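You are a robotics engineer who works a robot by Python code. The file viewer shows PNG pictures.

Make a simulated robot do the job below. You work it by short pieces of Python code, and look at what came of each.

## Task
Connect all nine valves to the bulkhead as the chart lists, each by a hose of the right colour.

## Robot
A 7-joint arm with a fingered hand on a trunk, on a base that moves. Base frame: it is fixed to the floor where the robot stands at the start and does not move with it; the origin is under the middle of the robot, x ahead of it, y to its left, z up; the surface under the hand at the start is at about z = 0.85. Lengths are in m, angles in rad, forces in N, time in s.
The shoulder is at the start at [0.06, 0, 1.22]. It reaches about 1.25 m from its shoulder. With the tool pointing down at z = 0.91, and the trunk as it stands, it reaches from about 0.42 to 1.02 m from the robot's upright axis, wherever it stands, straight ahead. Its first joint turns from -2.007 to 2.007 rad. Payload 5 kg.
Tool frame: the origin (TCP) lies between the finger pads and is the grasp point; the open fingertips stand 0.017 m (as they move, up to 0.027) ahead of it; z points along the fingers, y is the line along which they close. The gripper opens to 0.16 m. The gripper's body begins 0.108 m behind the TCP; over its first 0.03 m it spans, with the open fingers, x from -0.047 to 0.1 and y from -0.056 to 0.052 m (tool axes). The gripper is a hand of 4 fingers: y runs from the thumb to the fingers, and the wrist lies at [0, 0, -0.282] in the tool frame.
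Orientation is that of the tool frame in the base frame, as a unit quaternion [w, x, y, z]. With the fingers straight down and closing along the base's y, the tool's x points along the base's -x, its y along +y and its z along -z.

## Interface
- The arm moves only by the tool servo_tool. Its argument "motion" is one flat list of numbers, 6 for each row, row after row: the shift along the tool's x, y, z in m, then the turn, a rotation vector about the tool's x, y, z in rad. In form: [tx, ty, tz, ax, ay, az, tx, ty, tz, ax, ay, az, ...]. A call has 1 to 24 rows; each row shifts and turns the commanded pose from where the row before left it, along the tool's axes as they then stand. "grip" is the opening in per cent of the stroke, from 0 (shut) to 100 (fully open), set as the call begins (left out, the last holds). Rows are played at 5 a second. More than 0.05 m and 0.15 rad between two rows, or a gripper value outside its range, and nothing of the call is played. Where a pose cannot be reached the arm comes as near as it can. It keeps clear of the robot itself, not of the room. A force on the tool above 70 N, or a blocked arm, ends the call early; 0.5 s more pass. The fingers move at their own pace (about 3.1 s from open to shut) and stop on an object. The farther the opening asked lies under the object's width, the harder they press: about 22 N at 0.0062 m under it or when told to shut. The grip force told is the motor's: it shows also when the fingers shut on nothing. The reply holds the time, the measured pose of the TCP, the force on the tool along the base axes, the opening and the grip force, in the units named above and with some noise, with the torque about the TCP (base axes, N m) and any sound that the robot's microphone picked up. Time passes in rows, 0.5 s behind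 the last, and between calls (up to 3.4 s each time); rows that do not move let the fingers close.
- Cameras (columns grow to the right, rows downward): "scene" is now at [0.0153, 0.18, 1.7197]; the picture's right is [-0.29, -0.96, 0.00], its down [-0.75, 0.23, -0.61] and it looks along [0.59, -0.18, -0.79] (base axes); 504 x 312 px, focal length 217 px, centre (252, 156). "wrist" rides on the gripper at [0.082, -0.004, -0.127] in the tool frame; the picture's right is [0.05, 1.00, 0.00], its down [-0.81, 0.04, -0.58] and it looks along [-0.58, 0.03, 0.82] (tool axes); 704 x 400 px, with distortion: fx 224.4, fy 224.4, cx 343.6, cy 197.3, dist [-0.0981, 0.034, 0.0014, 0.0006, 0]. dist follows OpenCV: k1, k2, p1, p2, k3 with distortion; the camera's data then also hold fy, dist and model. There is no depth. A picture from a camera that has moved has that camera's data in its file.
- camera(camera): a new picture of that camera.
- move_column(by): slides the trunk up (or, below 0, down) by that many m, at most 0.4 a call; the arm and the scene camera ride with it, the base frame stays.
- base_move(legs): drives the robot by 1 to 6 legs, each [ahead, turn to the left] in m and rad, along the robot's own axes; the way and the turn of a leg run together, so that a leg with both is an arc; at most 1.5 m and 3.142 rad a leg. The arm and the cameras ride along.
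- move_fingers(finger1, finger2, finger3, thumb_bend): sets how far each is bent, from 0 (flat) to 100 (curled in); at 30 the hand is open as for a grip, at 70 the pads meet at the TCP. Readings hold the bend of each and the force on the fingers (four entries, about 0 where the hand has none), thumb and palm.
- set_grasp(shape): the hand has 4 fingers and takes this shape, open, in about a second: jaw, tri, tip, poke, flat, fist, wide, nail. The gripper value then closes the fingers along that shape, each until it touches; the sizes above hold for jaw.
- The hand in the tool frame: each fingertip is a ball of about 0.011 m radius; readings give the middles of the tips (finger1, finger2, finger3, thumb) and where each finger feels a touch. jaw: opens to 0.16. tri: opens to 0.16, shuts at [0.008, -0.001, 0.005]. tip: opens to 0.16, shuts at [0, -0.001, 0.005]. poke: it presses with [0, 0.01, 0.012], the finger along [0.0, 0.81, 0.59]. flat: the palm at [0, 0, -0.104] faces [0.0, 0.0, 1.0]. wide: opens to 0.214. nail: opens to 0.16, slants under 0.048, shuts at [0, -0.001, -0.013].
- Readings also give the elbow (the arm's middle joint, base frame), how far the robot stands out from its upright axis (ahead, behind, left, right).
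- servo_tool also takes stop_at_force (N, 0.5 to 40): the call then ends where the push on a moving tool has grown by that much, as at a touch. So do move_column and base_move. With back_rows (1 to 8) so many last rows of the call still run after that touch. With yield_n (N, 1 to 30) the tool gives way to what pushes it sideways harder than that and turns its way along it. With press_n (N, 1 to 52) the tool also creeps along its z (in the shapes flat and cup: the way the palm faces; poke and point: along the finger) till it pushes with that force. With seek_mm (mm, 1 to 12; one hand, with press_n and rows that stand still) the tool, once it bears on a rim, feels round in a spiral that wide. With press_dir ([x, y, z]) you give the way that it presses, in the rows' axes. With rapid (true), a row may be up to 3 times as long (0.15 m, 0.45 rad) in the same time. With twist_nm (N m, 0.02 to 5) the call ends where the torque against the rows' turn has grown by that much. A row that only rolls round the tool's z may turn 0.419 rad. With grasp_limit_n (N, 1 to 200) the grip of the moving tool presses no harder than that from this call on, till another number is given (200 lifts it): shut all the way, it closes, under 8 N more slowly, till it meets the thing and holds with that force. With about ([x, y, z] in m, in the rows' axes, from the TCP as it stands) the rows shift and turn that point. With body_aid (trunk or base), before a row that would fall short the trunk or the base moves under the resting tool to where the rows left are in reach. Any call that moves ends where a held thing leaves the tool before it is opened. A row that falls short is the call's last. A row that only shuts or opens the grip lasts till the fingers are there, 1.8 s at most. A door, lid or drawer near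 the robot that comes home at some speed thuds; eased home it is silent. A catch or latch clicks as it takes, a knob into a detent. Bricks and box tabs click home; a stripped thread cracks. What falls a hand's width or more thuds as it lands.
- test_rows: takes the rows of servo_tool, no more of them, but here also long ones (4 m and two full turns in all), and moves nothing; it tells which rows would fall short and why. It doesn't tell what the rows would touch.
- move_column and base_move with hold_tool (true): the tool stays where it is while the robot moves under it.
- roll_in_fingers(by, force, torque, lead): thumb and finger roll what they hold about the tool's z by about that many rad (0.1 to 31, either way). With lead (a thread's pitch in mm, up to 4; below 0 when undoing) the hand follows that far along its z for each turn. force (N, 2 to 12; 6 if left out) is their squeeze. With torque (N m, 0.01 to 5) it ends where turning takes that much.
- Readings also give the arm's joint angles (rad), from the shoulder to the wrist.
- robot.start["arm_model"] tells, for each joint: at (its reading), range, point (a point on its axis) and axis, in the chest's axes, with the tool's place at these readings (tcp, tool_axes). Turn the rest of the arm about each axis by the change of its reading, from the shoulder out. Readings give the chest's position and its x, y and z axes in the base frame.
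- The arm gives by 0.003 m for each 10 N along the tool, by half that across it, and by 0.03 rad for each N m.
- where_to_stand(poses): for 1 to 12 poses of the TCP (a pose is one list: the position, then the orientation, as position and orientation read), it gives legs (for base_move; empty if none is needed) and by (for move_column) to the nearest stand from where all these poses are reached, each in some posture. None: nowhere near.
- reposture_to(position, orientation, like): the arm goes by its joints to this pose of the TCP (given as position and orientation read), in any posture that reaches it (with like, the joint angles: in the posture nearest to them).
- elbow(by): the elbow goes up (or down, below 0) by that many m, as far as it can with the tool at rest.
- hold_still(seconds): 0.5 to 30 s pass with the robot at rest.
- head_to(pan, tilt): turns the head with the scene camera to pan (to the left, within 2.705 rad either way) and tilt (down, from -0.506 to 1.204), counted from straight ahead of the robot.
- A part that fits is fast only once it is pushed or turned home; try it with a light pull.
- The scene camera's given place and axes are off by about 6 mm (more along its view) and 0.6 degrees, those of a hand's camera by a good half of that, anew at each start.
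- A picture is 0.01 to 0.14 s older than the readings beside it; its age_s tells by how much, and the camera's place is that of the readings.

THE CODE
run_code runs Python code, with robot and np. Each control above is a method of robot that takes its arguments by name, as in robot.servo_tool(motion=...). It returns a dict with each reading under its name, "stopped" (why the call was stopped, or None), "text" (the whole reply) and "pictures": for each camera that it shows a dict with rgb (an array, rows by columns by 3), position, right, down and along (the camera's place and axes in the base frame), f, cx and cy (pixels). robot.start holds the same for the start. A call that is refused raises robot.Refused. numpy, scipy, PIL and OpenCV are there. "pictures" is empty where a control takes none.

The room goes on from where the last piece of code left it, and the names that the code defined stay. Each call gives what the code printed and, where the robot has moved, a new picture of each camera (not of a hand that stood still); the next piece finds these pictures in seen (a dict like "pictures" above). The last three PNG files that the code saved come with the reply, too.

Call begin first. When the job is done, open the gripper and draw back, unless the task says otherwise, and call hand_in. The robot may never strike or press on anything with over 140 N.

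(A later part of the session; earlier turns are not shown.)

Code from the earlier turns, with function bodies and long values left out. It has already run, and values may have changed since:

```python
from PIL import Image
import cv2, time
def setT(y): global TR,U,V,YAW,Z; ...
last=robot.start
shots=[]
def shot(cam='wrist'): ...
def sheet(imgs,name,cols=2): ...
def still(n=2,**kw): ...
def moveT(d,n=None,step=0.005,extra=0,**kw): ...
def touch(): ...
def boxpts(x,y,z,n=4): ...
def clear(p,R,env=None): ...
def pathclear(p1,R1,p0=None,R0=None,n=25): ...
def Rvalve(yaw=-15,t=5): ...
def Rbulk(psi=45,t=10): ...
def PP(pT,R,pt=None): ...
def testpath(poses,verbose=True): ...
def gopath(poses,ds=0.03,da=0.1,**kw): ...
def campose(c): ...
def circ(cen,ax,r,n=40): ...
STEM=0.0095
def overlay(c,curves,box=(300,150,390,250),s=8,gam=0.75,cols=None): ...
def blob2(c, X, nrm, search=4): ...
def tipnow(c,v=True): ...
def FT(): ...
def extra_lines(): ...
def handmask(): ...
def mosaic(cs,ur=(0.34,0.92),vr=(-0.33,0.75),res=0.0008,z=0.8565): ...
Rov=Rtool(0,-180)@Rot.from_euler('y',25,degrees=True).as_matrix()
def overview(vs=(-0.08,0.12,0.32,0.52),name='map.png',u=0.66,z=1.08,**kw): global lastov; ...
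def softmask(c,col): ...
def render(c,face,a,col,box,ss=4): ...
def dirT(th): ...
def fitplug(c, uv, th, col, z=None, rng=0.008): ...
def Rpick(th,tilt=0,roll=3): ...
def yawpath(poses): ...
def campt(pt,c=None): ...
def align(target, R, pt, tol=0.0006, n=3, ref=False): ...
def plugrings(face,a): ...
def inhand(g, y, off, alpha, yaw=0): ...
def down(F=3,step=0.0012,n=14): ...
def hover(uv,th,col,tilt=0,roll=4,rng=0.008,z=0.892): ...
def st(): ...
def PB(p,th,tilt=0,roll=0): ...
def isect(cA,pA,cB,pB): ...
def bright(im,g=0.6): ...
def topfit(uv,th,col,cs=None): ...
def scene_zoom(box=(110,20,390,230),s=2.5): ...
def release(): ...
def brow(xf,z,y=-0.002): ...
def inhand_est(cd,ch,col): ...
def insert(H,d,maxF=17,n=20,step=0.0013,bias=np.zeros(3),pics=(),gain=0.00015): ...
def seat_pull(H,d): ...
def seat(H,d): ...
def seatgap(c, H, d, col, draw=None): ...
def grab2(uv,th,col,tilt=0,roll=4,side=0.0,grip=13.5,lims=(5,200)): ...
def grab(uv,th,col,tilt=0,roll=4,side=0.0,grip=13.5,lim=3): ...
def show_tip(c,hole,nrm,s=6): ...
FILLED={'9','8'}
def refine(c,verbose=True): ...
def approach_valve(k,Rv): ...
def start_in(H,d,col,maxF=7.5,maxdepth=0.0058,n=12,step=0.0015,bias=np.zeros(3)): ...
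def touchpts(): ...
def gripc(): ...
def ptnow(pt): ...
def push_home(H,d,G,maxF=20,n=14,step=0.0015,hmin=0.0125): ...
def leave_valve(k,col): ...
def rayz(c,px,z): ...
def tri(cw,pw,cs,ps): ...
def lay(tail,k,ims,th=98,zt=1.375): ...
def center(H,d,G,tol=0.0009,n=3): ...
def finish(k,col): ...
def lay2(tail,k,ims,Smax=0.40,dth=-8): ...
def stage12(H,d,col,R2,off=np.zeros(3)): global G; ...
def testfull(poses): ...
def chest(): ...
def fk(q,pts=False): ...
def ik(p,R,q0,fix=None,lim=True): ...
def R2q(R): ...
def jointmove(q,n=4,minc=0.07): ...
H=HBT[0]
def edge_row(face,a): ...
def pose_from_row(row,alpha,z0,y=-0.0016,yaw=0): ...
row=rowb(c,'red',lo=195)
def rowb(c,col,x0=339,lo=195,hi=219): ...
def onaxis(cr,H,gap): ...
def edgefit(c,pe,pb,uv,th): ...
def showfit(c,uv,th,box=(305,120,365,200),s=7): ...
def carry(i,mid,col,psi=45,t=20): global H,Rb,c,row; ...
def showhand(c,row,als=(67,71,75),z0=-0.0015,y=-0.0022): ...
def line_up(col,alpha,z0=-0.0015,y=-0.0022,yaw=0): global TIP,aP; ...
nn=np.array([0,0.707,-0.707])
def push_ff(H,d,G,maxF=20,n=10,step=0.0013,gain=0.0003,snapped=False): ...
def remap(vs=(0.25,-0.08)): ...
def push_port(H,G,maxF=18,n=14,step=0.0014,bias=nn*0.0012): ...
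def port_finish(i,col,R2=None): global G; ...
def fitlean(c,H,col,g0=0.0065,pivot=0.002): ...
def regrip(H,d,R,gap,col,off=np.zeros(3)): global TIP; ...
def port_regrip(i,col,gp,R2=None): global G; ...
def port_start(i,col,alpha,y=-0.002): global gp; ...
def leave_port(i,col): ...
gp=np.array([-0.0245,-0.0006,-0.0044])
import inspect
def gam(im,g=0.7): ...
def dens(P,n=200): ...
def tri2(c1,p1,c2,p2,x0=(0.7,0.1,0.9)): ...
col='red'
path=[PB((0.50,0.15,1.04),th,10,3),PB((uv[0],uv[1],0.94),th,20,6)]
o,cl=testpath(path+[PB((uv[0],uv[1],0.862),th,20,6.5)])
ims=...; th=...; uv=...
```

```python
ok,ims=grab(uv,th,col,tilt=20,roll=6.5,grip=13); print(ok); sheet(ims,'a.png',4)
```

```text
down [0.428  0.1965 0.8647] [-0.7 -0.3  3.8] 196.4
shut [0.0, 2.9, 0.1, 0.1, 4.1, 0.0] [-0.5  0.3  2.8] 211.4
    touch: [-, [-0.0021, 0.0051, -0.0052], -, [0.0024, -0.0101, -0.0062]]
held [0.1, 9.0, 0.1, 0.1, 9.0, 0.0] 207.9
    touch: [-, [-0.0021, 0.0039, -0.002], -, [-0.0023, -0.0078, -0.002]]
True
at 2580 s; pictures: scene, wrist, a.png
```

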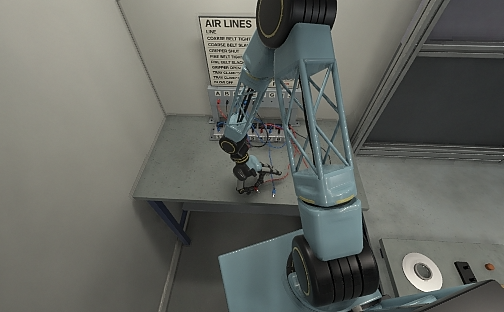

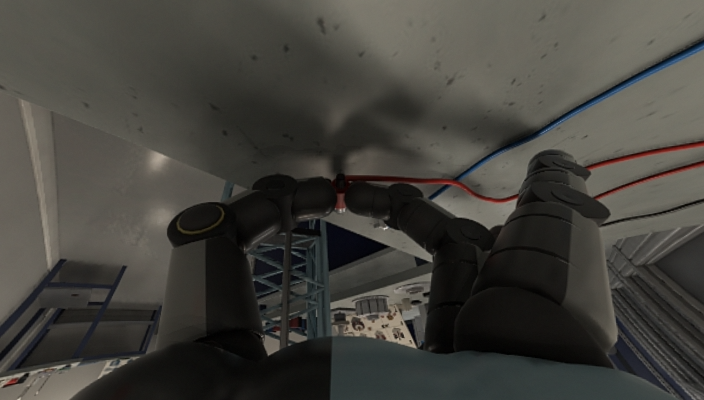

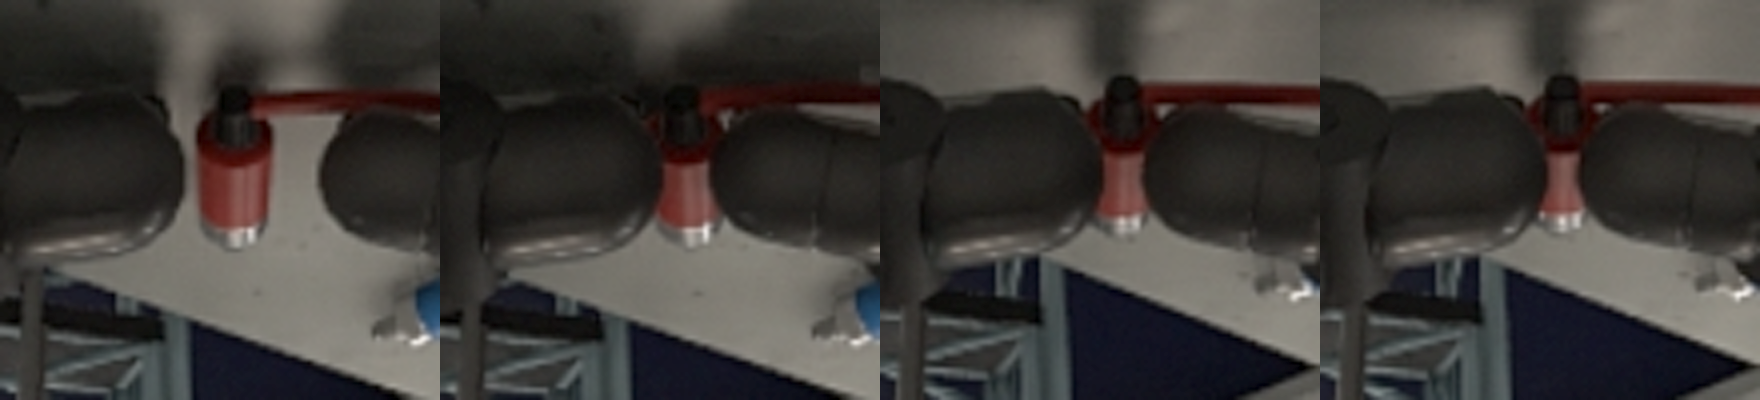

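```python
c=carry(5,[PB((0.46,0.175,0.94),th,20,3),PB((0.56,0.12,1.07),245,20,0),PB((0.60,0.11,1.12),290,20,0),PB((0.64,0.12,1.13),330,20,0)],col)
if c is not None: sheet(showhand(c,row),'a.png',4); Image.fromarray(scene_zoom((190,60,350,205),6)).save('b.png')
```

```text
every row is in reach [(0.0146, 'th', 'table', np.float64(0.0)), (0.0779, 'th', 'table', np.float64(0.0)), (0.113, 'f3', 'plate', np.float64(1.0)), (0.1091, 'f3', 'plate', np.float64(0.38)), (0.1017, 'f3', 'chart', np.float64(1.0)), (0.0451, 'f3', 'plate', np.float64(1.0))]
T pos [0.7754 0.1829 1.0147] z [ 0.35  0.66 -0.66] x [-0.94  0.24 -0.25] F [ 0.1  0.  -0.3] w 0.1303 gf 9.2 q [ 1.22  1.19  1.21  1.92 -0.88  0.31 -0.86] elb [ 0.39 -0.31  1.39]
[] [0.0, 8.8, 0.0, 0.0, 9.1, 0.0]
    touch: [-, [-0.0014, 0.0035, -0.0026], -, [-0.0007, -0.0085, -0.0029]]
row 207.71029323500113
at 2594 s; pictures: scene, wrist, a.png, b.png
```

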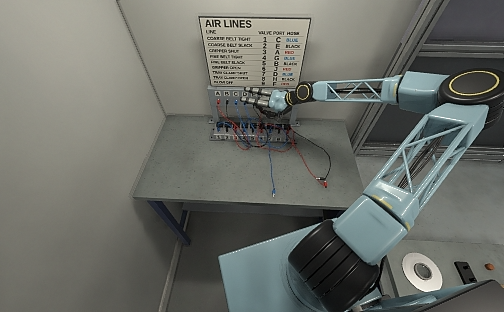

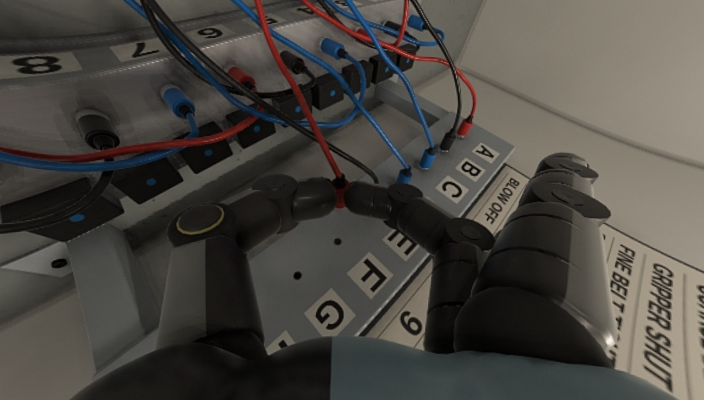

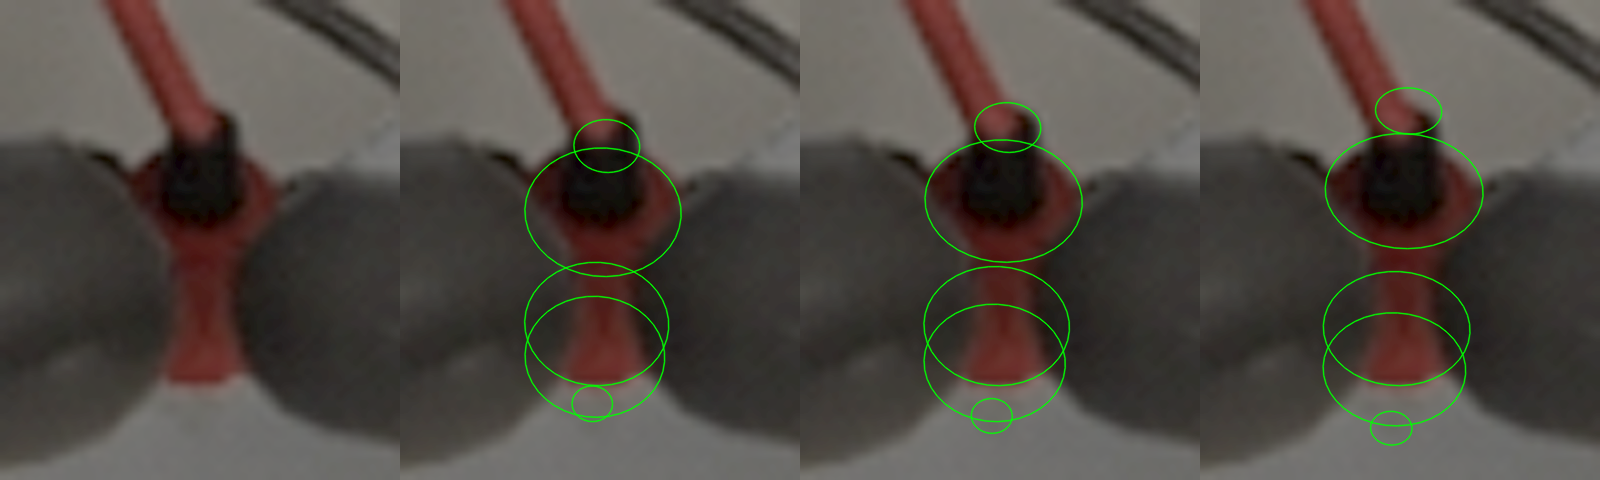

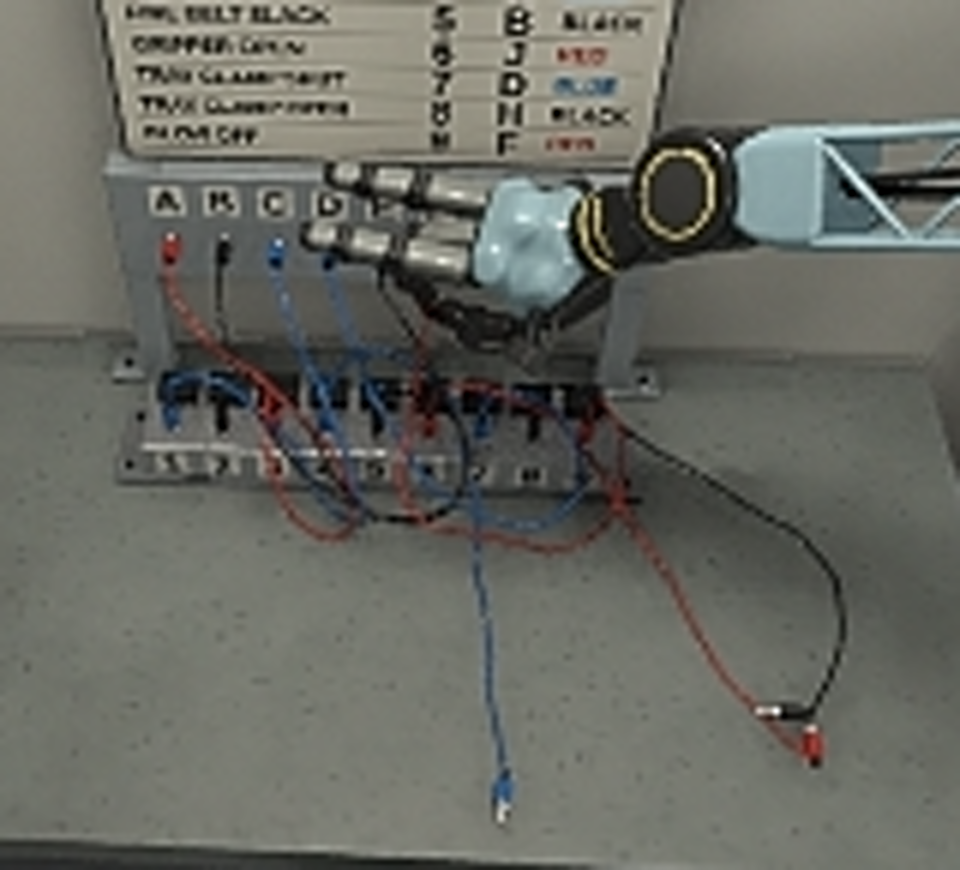

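```python
c=line_up(col,70.5,y=-0.0021,yaw=1.2); ims=show_tip(c,H,U,s=8); still(3); print(FT()); refine(c)
sheet(ims,'a.png',2)
Image.fromarray(cv2.resize(gam(c['rgb']),None,fx=2,fy=2,interpolation=cv2.INTER_CUBIC)).save('b.png')
```

```text
[-0.0285 -0.0015  0.0086]
[(0.0096, 'f3', 'chart'), (0.0131, 'palm', 'plate'), (0.0158, 'th', 'plate')]
[-0.8  1.7 -0.7]
[ 0.0011  0.001  -0.0012] [-0.1  0.2  0. ] row 207.7
refine G res 0.05 d [-0.0001 -0.0007 -0.0005] [-0.0002  0.0011 -0.0012]
[-0.0051 -0.001   0.0012]
[-0.1 -0.1 -0.3]
refine G res 0.05 d [-0.0001 -0.0007 -0.0005] [-0.0002  0.0011 -0.0012]
at 2597 s; pictures: scene, wrist, a.png, b.png
```

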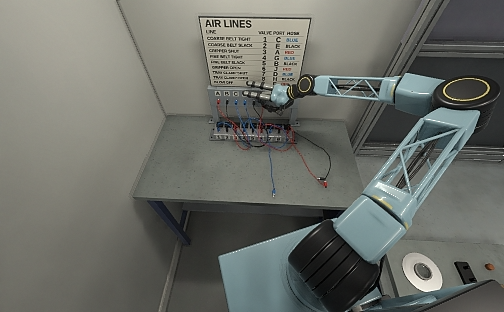

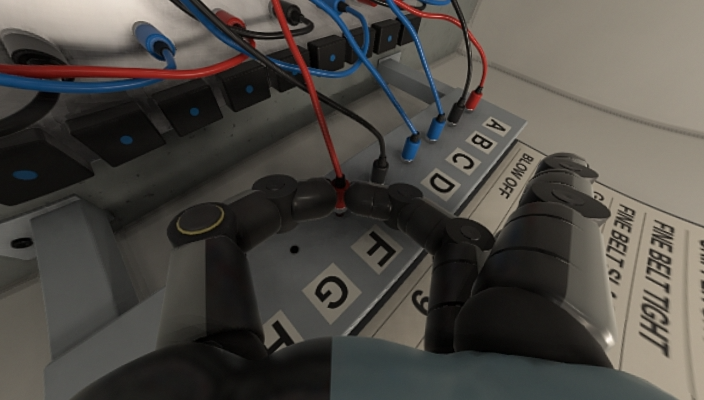

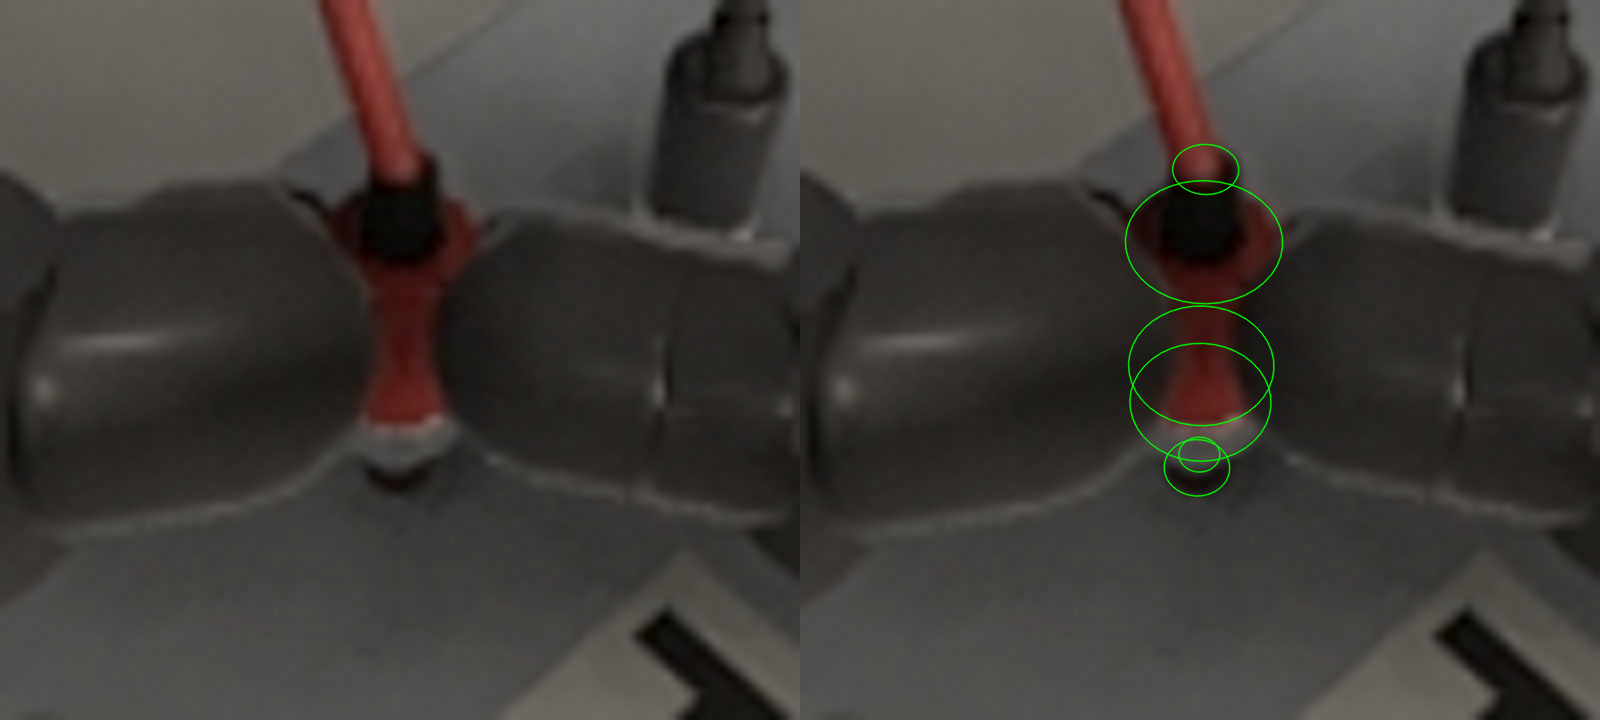

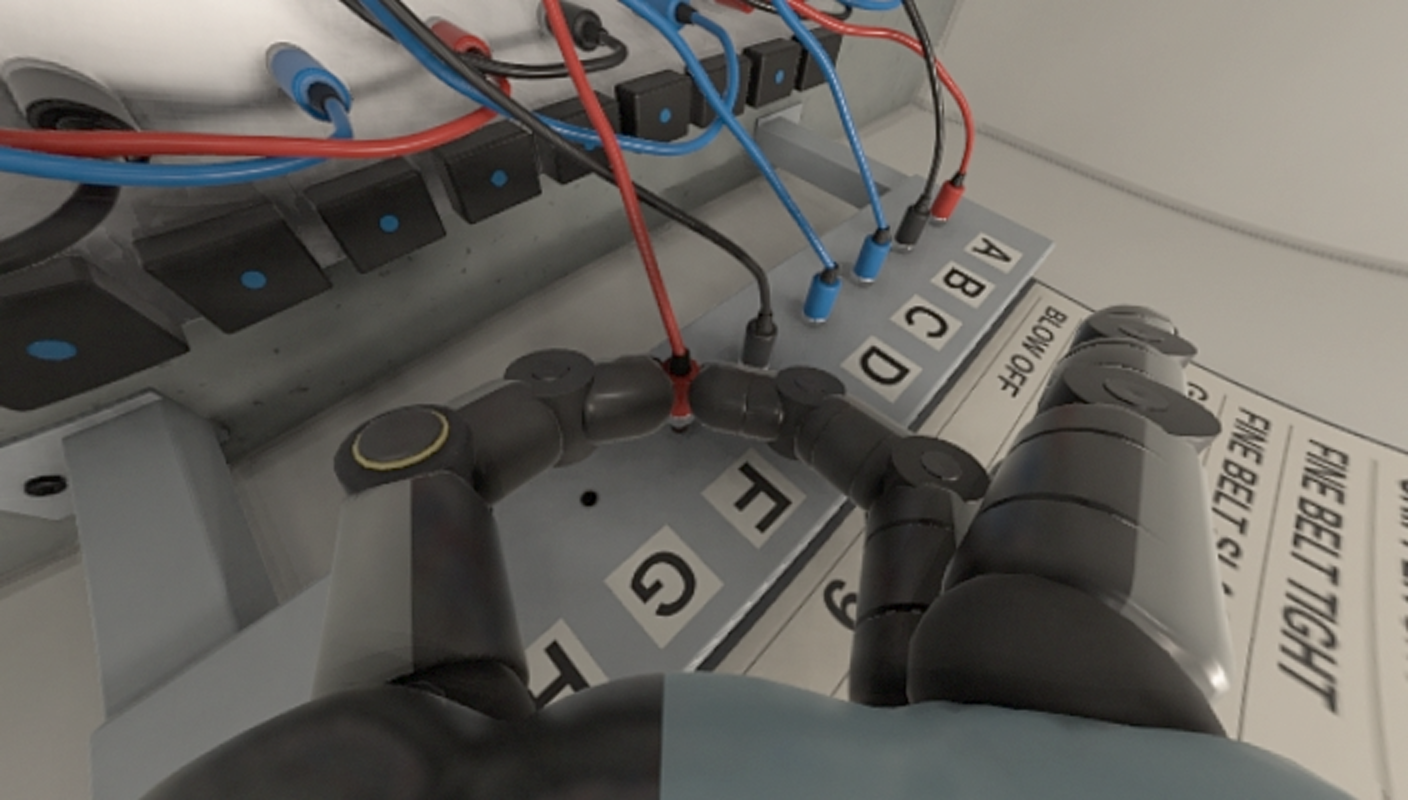

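```python
def creep(H,col,bias=np.zeros(3),maxF=5.2,maxdepth=0.0072,n=16,step=0.0012,gain=0.6):
    d=np.array([1.,0,0]); c=shot(); r0=rowb(c,col,lo=192); t=tipnow(c,False)-H; log=[]
    for i in range(n):
        F=FT(); Fl=F-d*(F@d); e=bias-(t-d*(t@d)); depth=t@d
        if depth<0.001 and np.linalg.norm(F)<1.2: lat=np.clip(e*gain,-0.001,0.001)
        else: lat=np.clip(e*0.25,-0.0004,0.0004)+np.clip(Fl*0.0002*(np.linalg.norm(Fl)>1.0),-0.0007,0.0007)
        s=step if (depth>-0.0025 or np.linalg.norm(e)<0.0012) else step*0.5
        moveT(d*s+lat,n=1,extra=3)
        c=shot(); t=tipnow(c,False)-H; r=rowb(c,col,lo=192); log.append(c)
        print(i,(t*1000).round(1),FT(),round(r-r0,1),[last['finger forces'][k] for k in (1,4)],extra_lines())
        if -(FT()@d)>maxF or t@d>maxdepth or r-r0<-1.8: break
    return c,t@d,r-r0,log
c,depth,slip,log=creep(H,col,bias=nn*0.0003)
print('gap',seatgap(c,H,(1,0,0),col))
sheet(show_tip(c,H,U,s=8),'a.png',2)
sheet([overlay(x,[],(315,165,365,225),6,gam=0.6) for x in log[-12:]],'b.png',6)
```

```text
0 [-3.   0.3 -0.6] [-0.2 -0.5 -0.4] 0.0 [9.0, 9.1] []
1 [-0.5 -0.6 -0.1] [-0.1  0.  -0.1] -0.0 [8.9, 9.1] []
2 [-0.3  0.1 -0.6] [ 0.3 -0.   0.1] 0.0 [9.0, 9.1] []
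3 [ 1.1  0.  -0.8] [ 0.1  0.  -0.1] 0.0 [8.9, 9.1] []
4 [ 1.6 -0.1 -0.7] [0.  0.2 0.2] -0.1 [9.2, 9.4] []
5 [2.6 0.1 0.2] [-1.3  0.7 -0.1] -1.1 [9.5, 9.3] []
6 [ 4.1  0.2 -0.1] [-2.1  0.5 -0.3] -1.1 [9.8, 9.3] []
7 [ 4.5  0.2 -0.1] [-3.1  0.8  0.6] -1.2 [9.8, 9.3] []
8 [5.  0.1 0.3] [-4.6  0.4  0.1] -1.2 [9.8, 9.5] []
9 [ 6.4 -0.   0.3] [-4.   0.1  0.8] -2.3 [10.2, 9.8] []
gap 0.0058076744264853025
at 2607 s; pictures: scene, wrist, a.png, b.png
```

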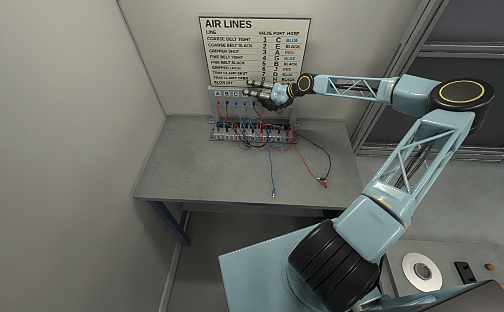

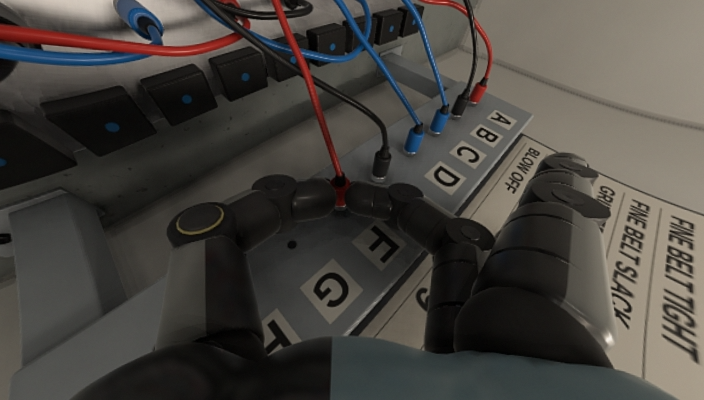

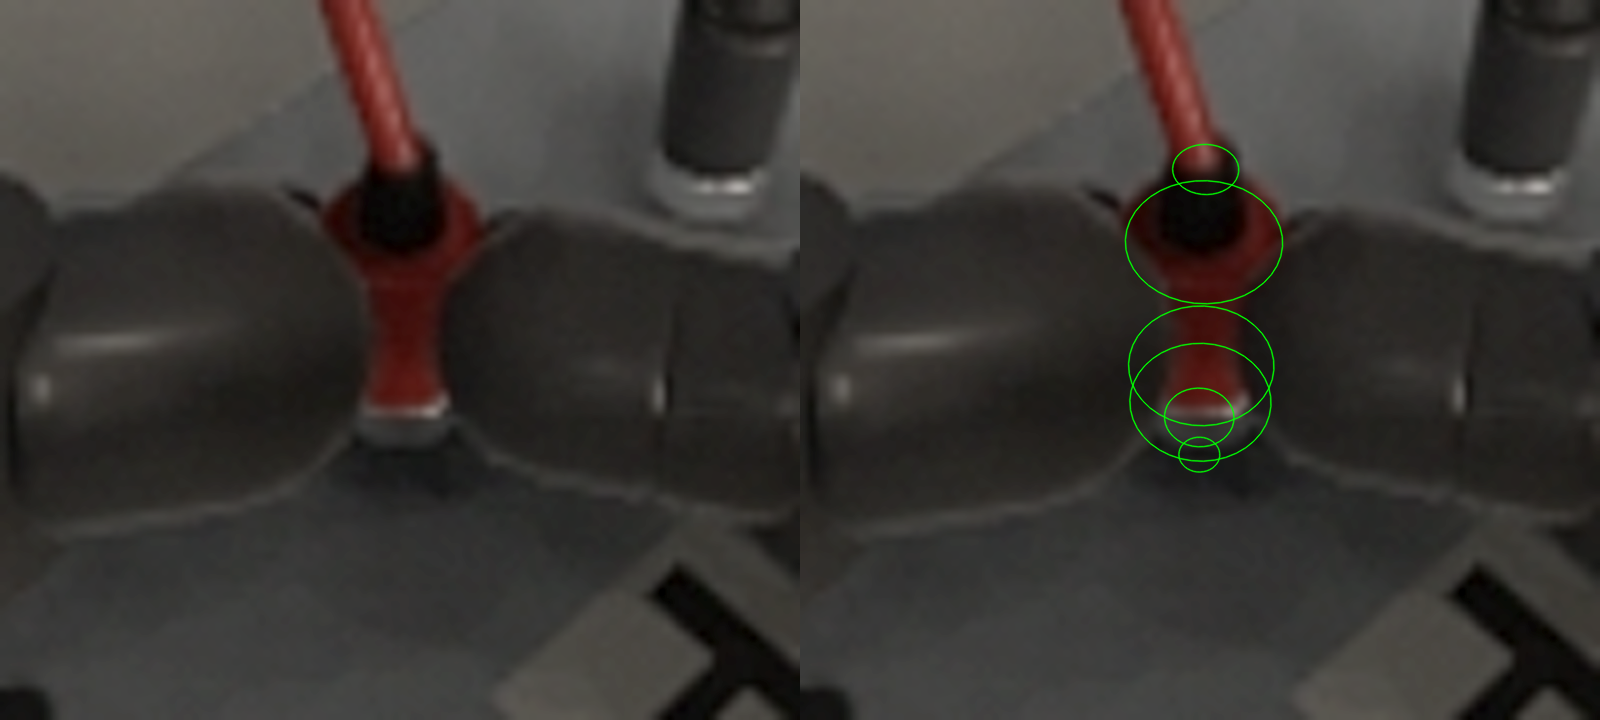

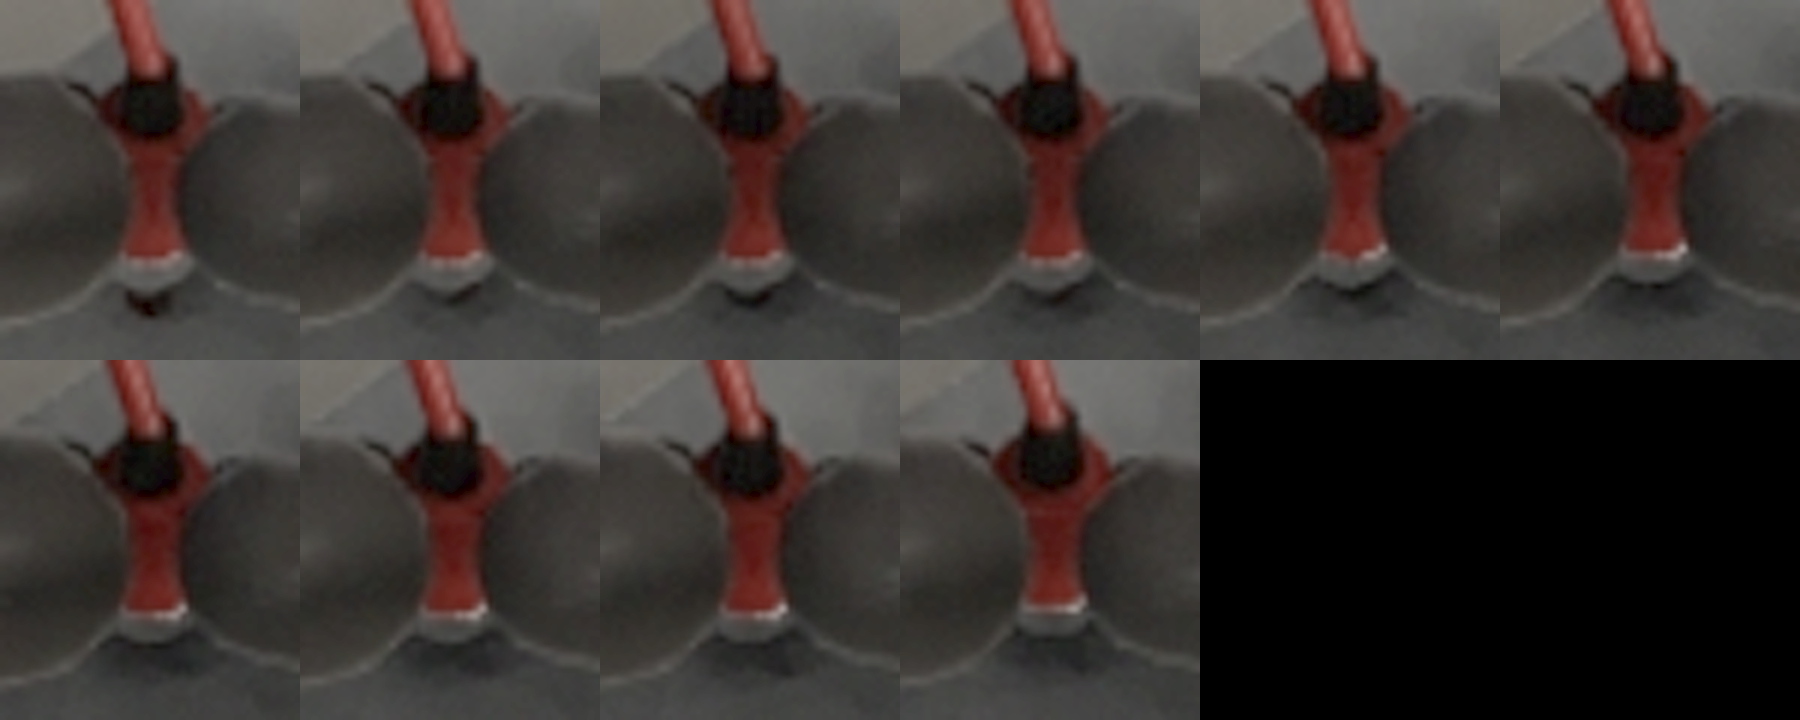

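```python
def open_and_fit(H,col):
    global gp
    still(6,grip=14); print('open',FT(),extra_lines())
    c=shot(); f_,a_,im=fitlean(c,H,col,g0=0.006); gp=f_-a_*0.018-H; print('grip point',(gp*1000).round(1), 'axis',np.round(a_,3))
    return [overlay(c,[],(305,150,375,220),8,gam=0.6),im]
ims=open_and_fit(H,col); sheet(ims,'a.png',2); print(STEM)
```

```text
open [-0.7  0.1  0.2] []
lean fit gap 0.0043 tilts [ 0.6 12.6] q 0.87
grip point [-21.7  -0.2  -5.3] axis [0.976 0.01  0.217]
0.0095
at 2609 s; pictures: scene, wrist, a.png
```

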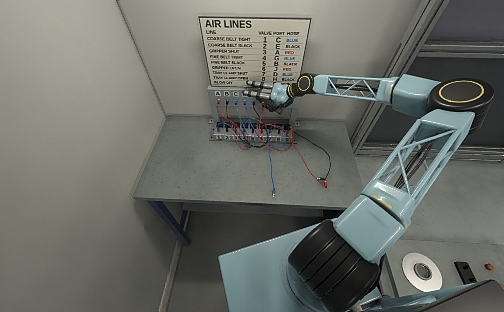

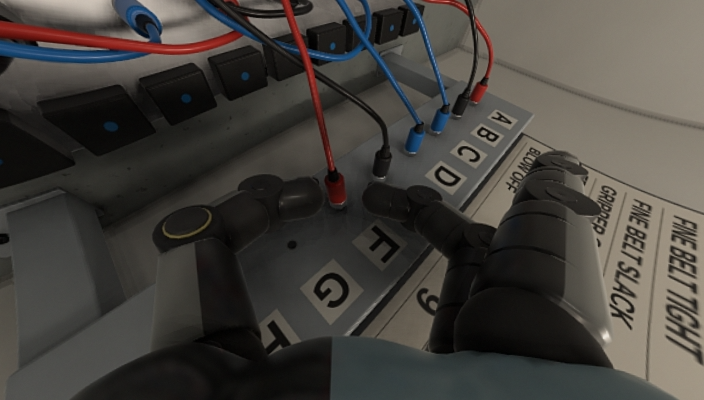

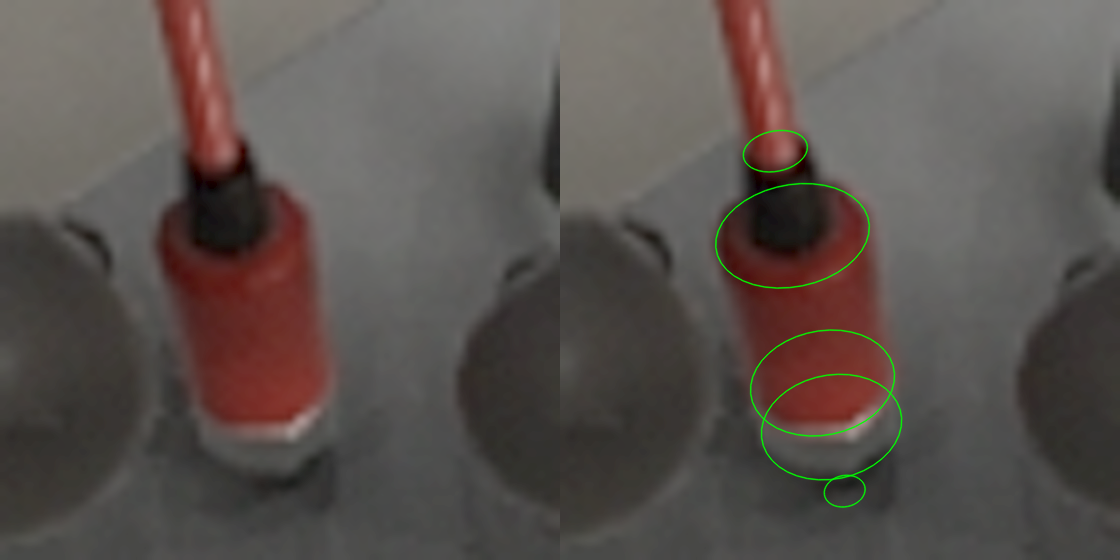

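```python
sn,ims=port_regrip(5,col,[-0.0232,-0.0004,-0.005]); sheet(ims,'a.png',4); print(sn,FILLED)
```

```text
at [-0.0003 -0.0017  0.0009] [-0.2 -0.3 -0.2] []
[0.0, 18.4, 0.0, 0.1, 17.0, 0.1] [-0.1  2.1  1.2]
    touch: [-, [-0.0025, 0.0067, -0.0153], -, [0.0003, -0.0063, -0.0162]]
TIP [-0.0267  0.0019 -0.0055]
G [-0.0011  0.0002 -0.0158] over axis [-23.3  -0.3  -2.3]
center [-23.3  -1.2  -1.5] [-0.7  1.3 -0.3]
center [-24.1  -1.   -0.5] [-2.8  0.3 -1. ]
0 [-22.3   1.1  -1.5] [-3.9  0.  -1.1] [0.0, 17.7, 0.0, 18.7, 0.1] []
1 [-22.2   0.6  -1.4] [-6.4  0.6  0.1] [0.0, 18.6, 0.0, 18.2, 0.1] []
2 [-20.1   1.5  -1.8] [-8.  -0.2 -0.2] [0.0, 17.8, 0.1, 19.4, 0.0] []
3 [-19.6   1.2  -1.6] [-9.4  0.2 -0.6] [0.0, 18.3, 0.0, 19.2, 0.0] []
4 [-18.7   0.8  -1. ] [-11.5   0.6  -0.9] [0.0, 18.7, 0.1, 19.7, 0.0] []
5 [-17.2   1.1  -0.5] [-9.4  0.1 -2.1] [0.0, 18.3, 0.1, 19.7, 0.1] ['heard: snap']
6 [-16.9   1.   -0.9] [-9.   1.2 -0.5] [0.0, 18.8, 0.1, 19.0, 0.0] []
7 [-15.8   1.6  -1.2] [-10.7   0.7  -0.2] [0.0, 18.6, 0.4, 19.4, 0.0] []
8 [-15.5   1.8  -1.2] [-14.2   1.1  -1.2] [0.1, 19.2, 0.5, 19.4, 0.0] []
snap True
    touch: [-, [-0.0003, 0.0061, -0.0156], [-0.0386, 0.1216, -0.0082], [0.0, -0.0066, -0.0171]]
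open [-4.4  0.6  0. ] []
gap 0.0015981819348054793 [0.2 0.6 0.5] []
[0.6 0.4 0.8] []
True {'F', '4', '9', '3', '8', '5', '2', '1', 'C', 'D', 'B', 'A', '7', '6', 'E'}
at 2631 s; pictures: scene, wrist, a.png
```

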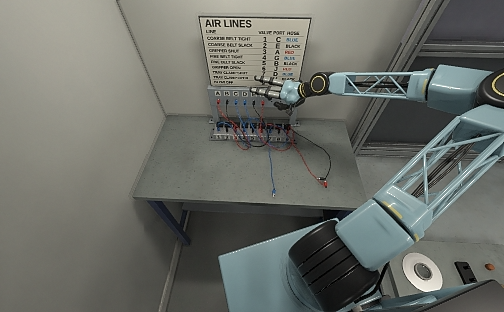

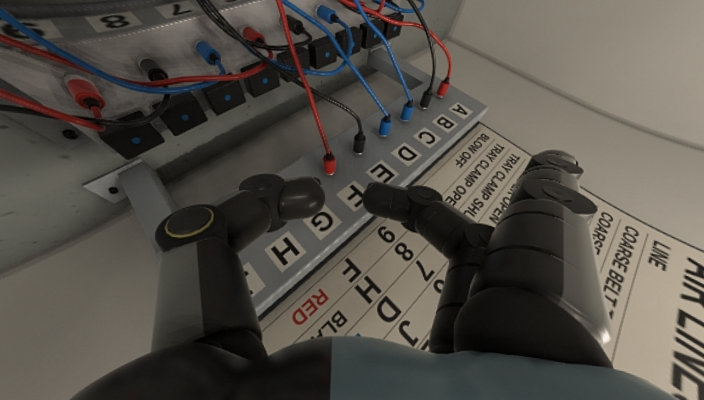

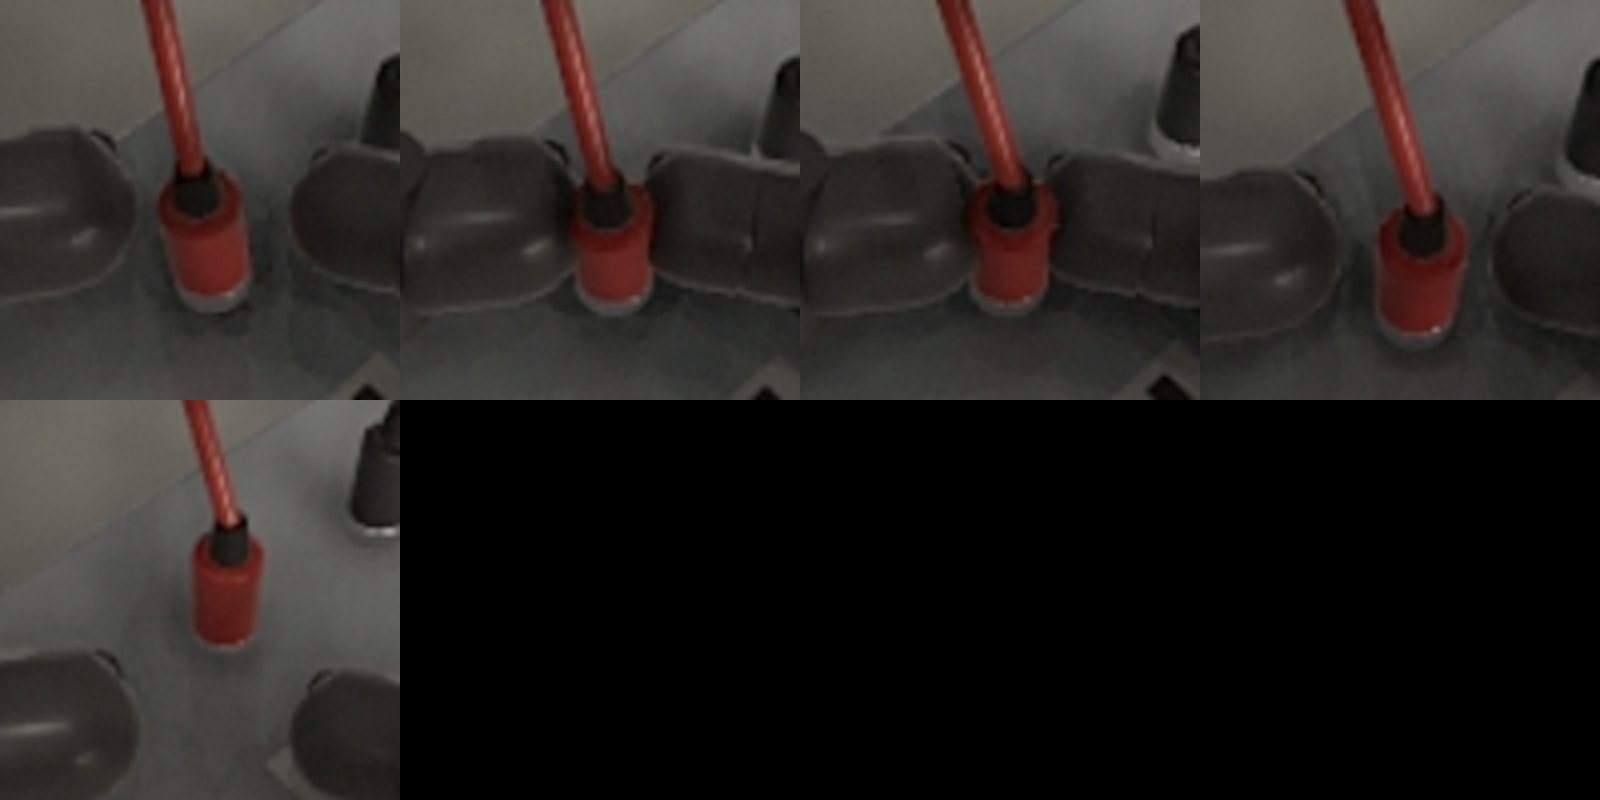

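```python
remap(vs=(0.18,-0.08))
Image.fromarray(cv2.resize(gam(lastov[0]['rgb']),None,fx=2.4,fy=2.4,interpolation=cv2.INTER_CUBIC)).save('a.png')
```

```text
every row is in reach [(0.064, 'f3', 'chart', np.float64(0.0)), (0.1265, 'f3', 'chart', np.float64(0.08)), (0.1597, 'f1', 'chart', np.float64(0.29))]
T pos [ 0.6224 -0.0818  1.1451] z [ 0.42  0.   -0.91] x [0.91 0.   0.42] F [-0.1  0.4 -0.6] w 0.1601 gf 0.1 q [ 1.13  0.17  0.6   2.25 -0.02  0.33  1.38] elb [ 0.16 -0.05  1.71]
at 2642 s; pictures: scene, wrist, map.png, a.png
```

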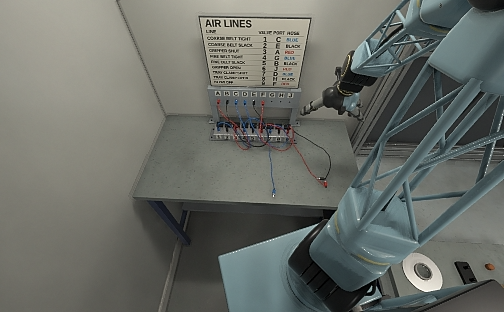

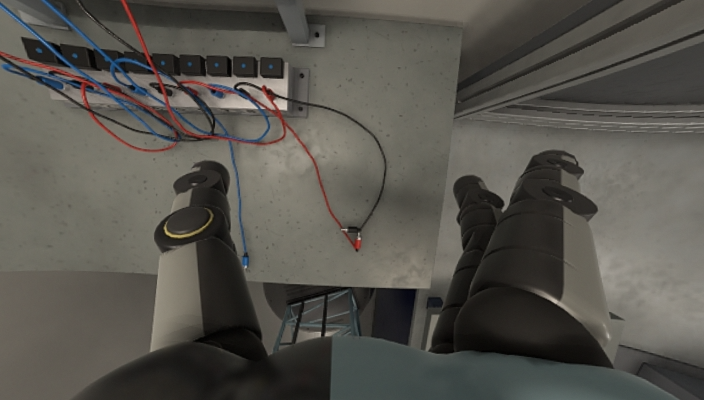

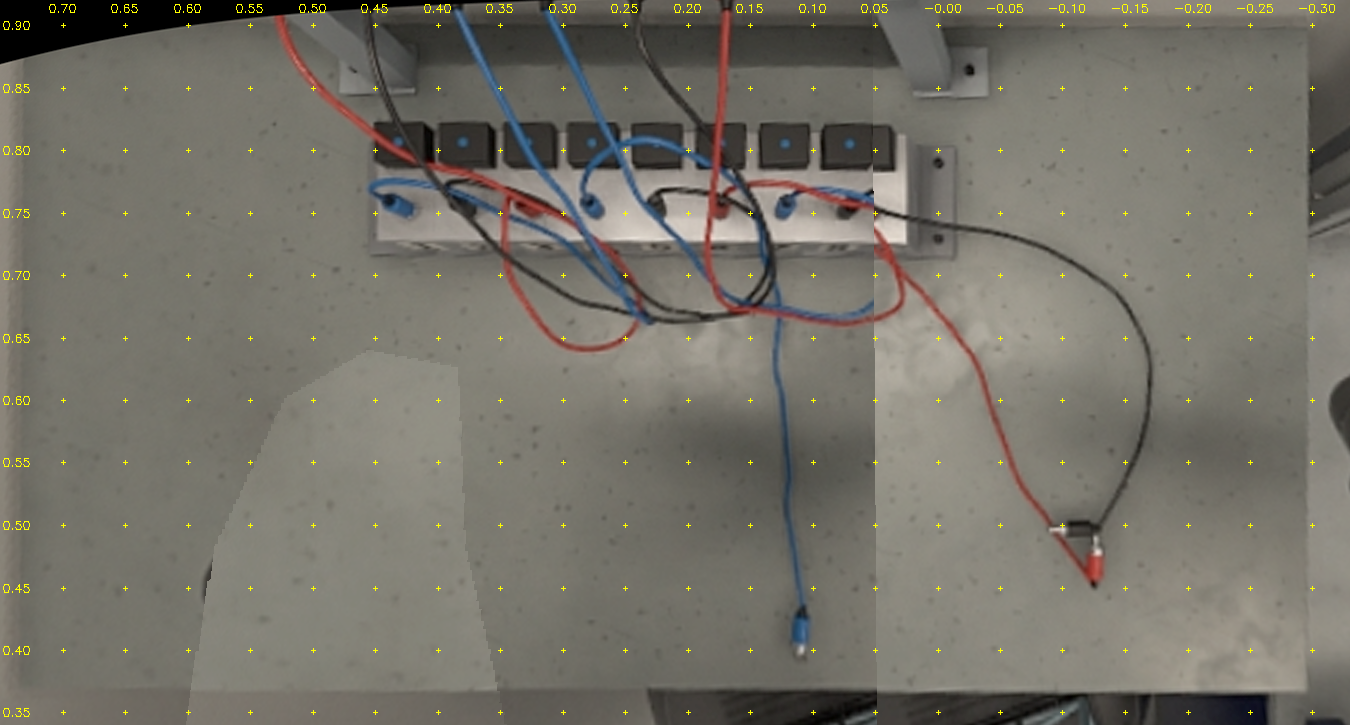

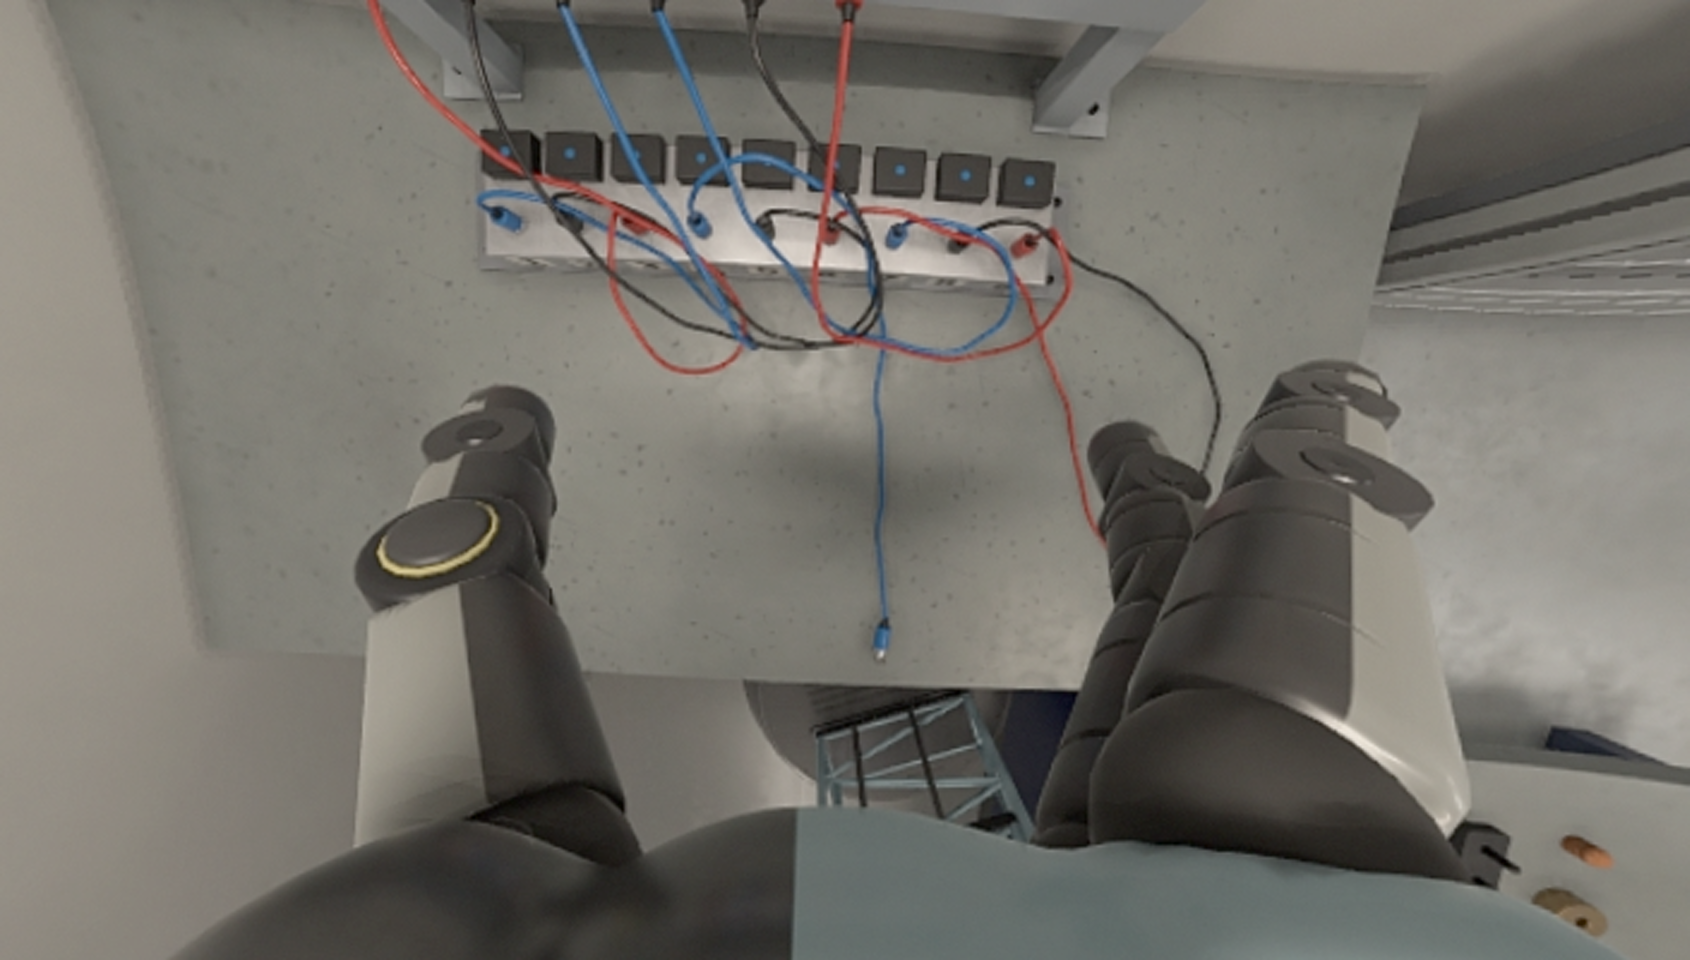

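```python
col='blue'
uv,th,q,im0=topfit((0.416,0.111),178,col)
path=[PB((0.50,0.08,1.04),th,10,3),PB((uv[0],uv[1],0.94),th,20,6)]
o,cl=testpath(path+[PB((uv[0],uv[1],0.862),th,20,6.5)])
if o:
    gopath(path,ds=0.03,grip=15)
    uv,th,q,ims=hover(uv,th,col,20,6.5); st()
    c=shots[-1]; sheet(showfit(c,uv,th),'a.png',2)
```

```text
topfit [0.421  0.1097] 177.1 0.69
every row is in reach [(0.1653, 'f1', 'fence', np.float64(0.0)), (0.0768, 'th', 'table', np.float64(1.0)), (-0.0016, 'th', 'table', np.float64(1.0))]
fit [0.4186 0.1082] 177.4 0.83
T pos [0.4161 0.1075 0.879 ] z [-0.35 -0.08 -0.93] x [ 0.93 -0.09 -0.34] F [ 0.5 -0.6 -0.8] w 0.0241 gf 0.1 q [ 0.42  0.69  0.33  2.28 -0.37  0.6   2.23] elb [0.41 0.01 1.58]
at 2647 s; pictures: scene, wrist, a.png
```

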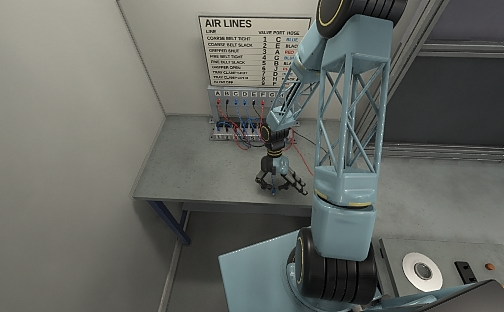

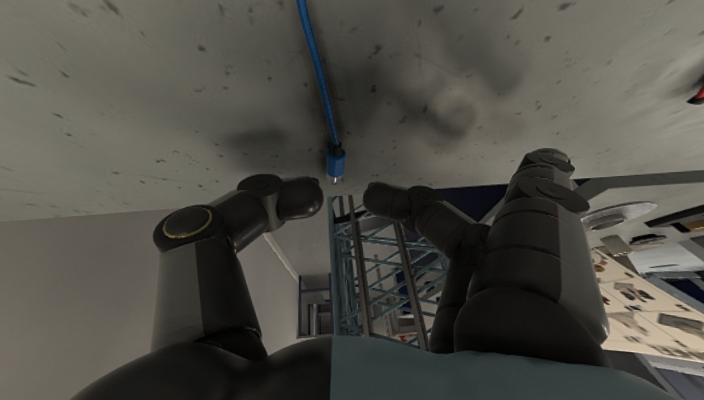

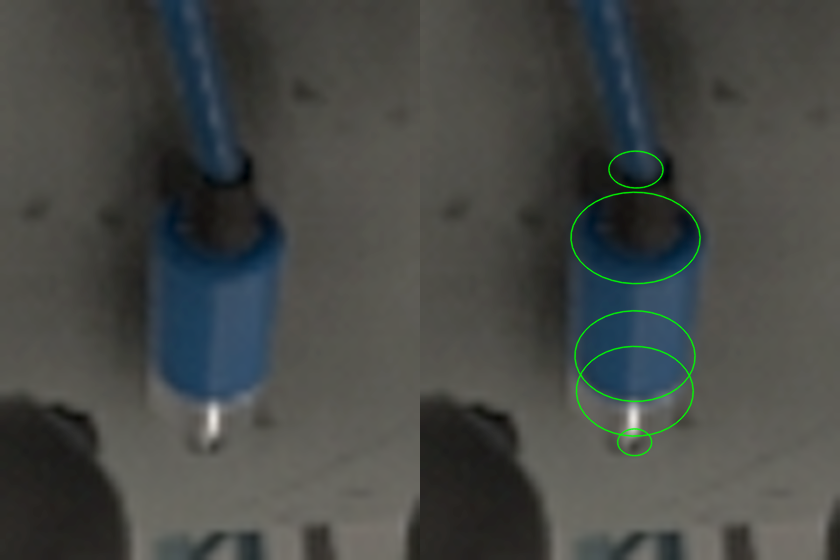

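```python
th=174.8; uv=np.array(uv)+[0,-0.0003]
ok,ims=grab(uv,th,col,tilt=20,roll=6.5,grip=13); print(ok); sheet(ims,'a.png',4)
```

```text
down [0.4195 0.1091 0.864 ] [-0.   0.2  2.1] 206.1
shut [0.9, 2.1, 0.0, 0.0, 2.1, 0.0] [-0.1  0.   1.7] 206.1
    touch: [[0.0341, 0.1106, 0.005], [-0.0026, 0.0047, -0.0059], -, [0.0013, -0.0085, -0.0056]]
held [0.0, 8.5, 0.0, 0.0, 8.7, 0.0] 203.8
    touch: [-, [0.0005, 0.0037, -0.0018], -, [0.0, -0.0086, -0.0014]]
True
at 2662 s; pictures: scene, wrist, a.png
```

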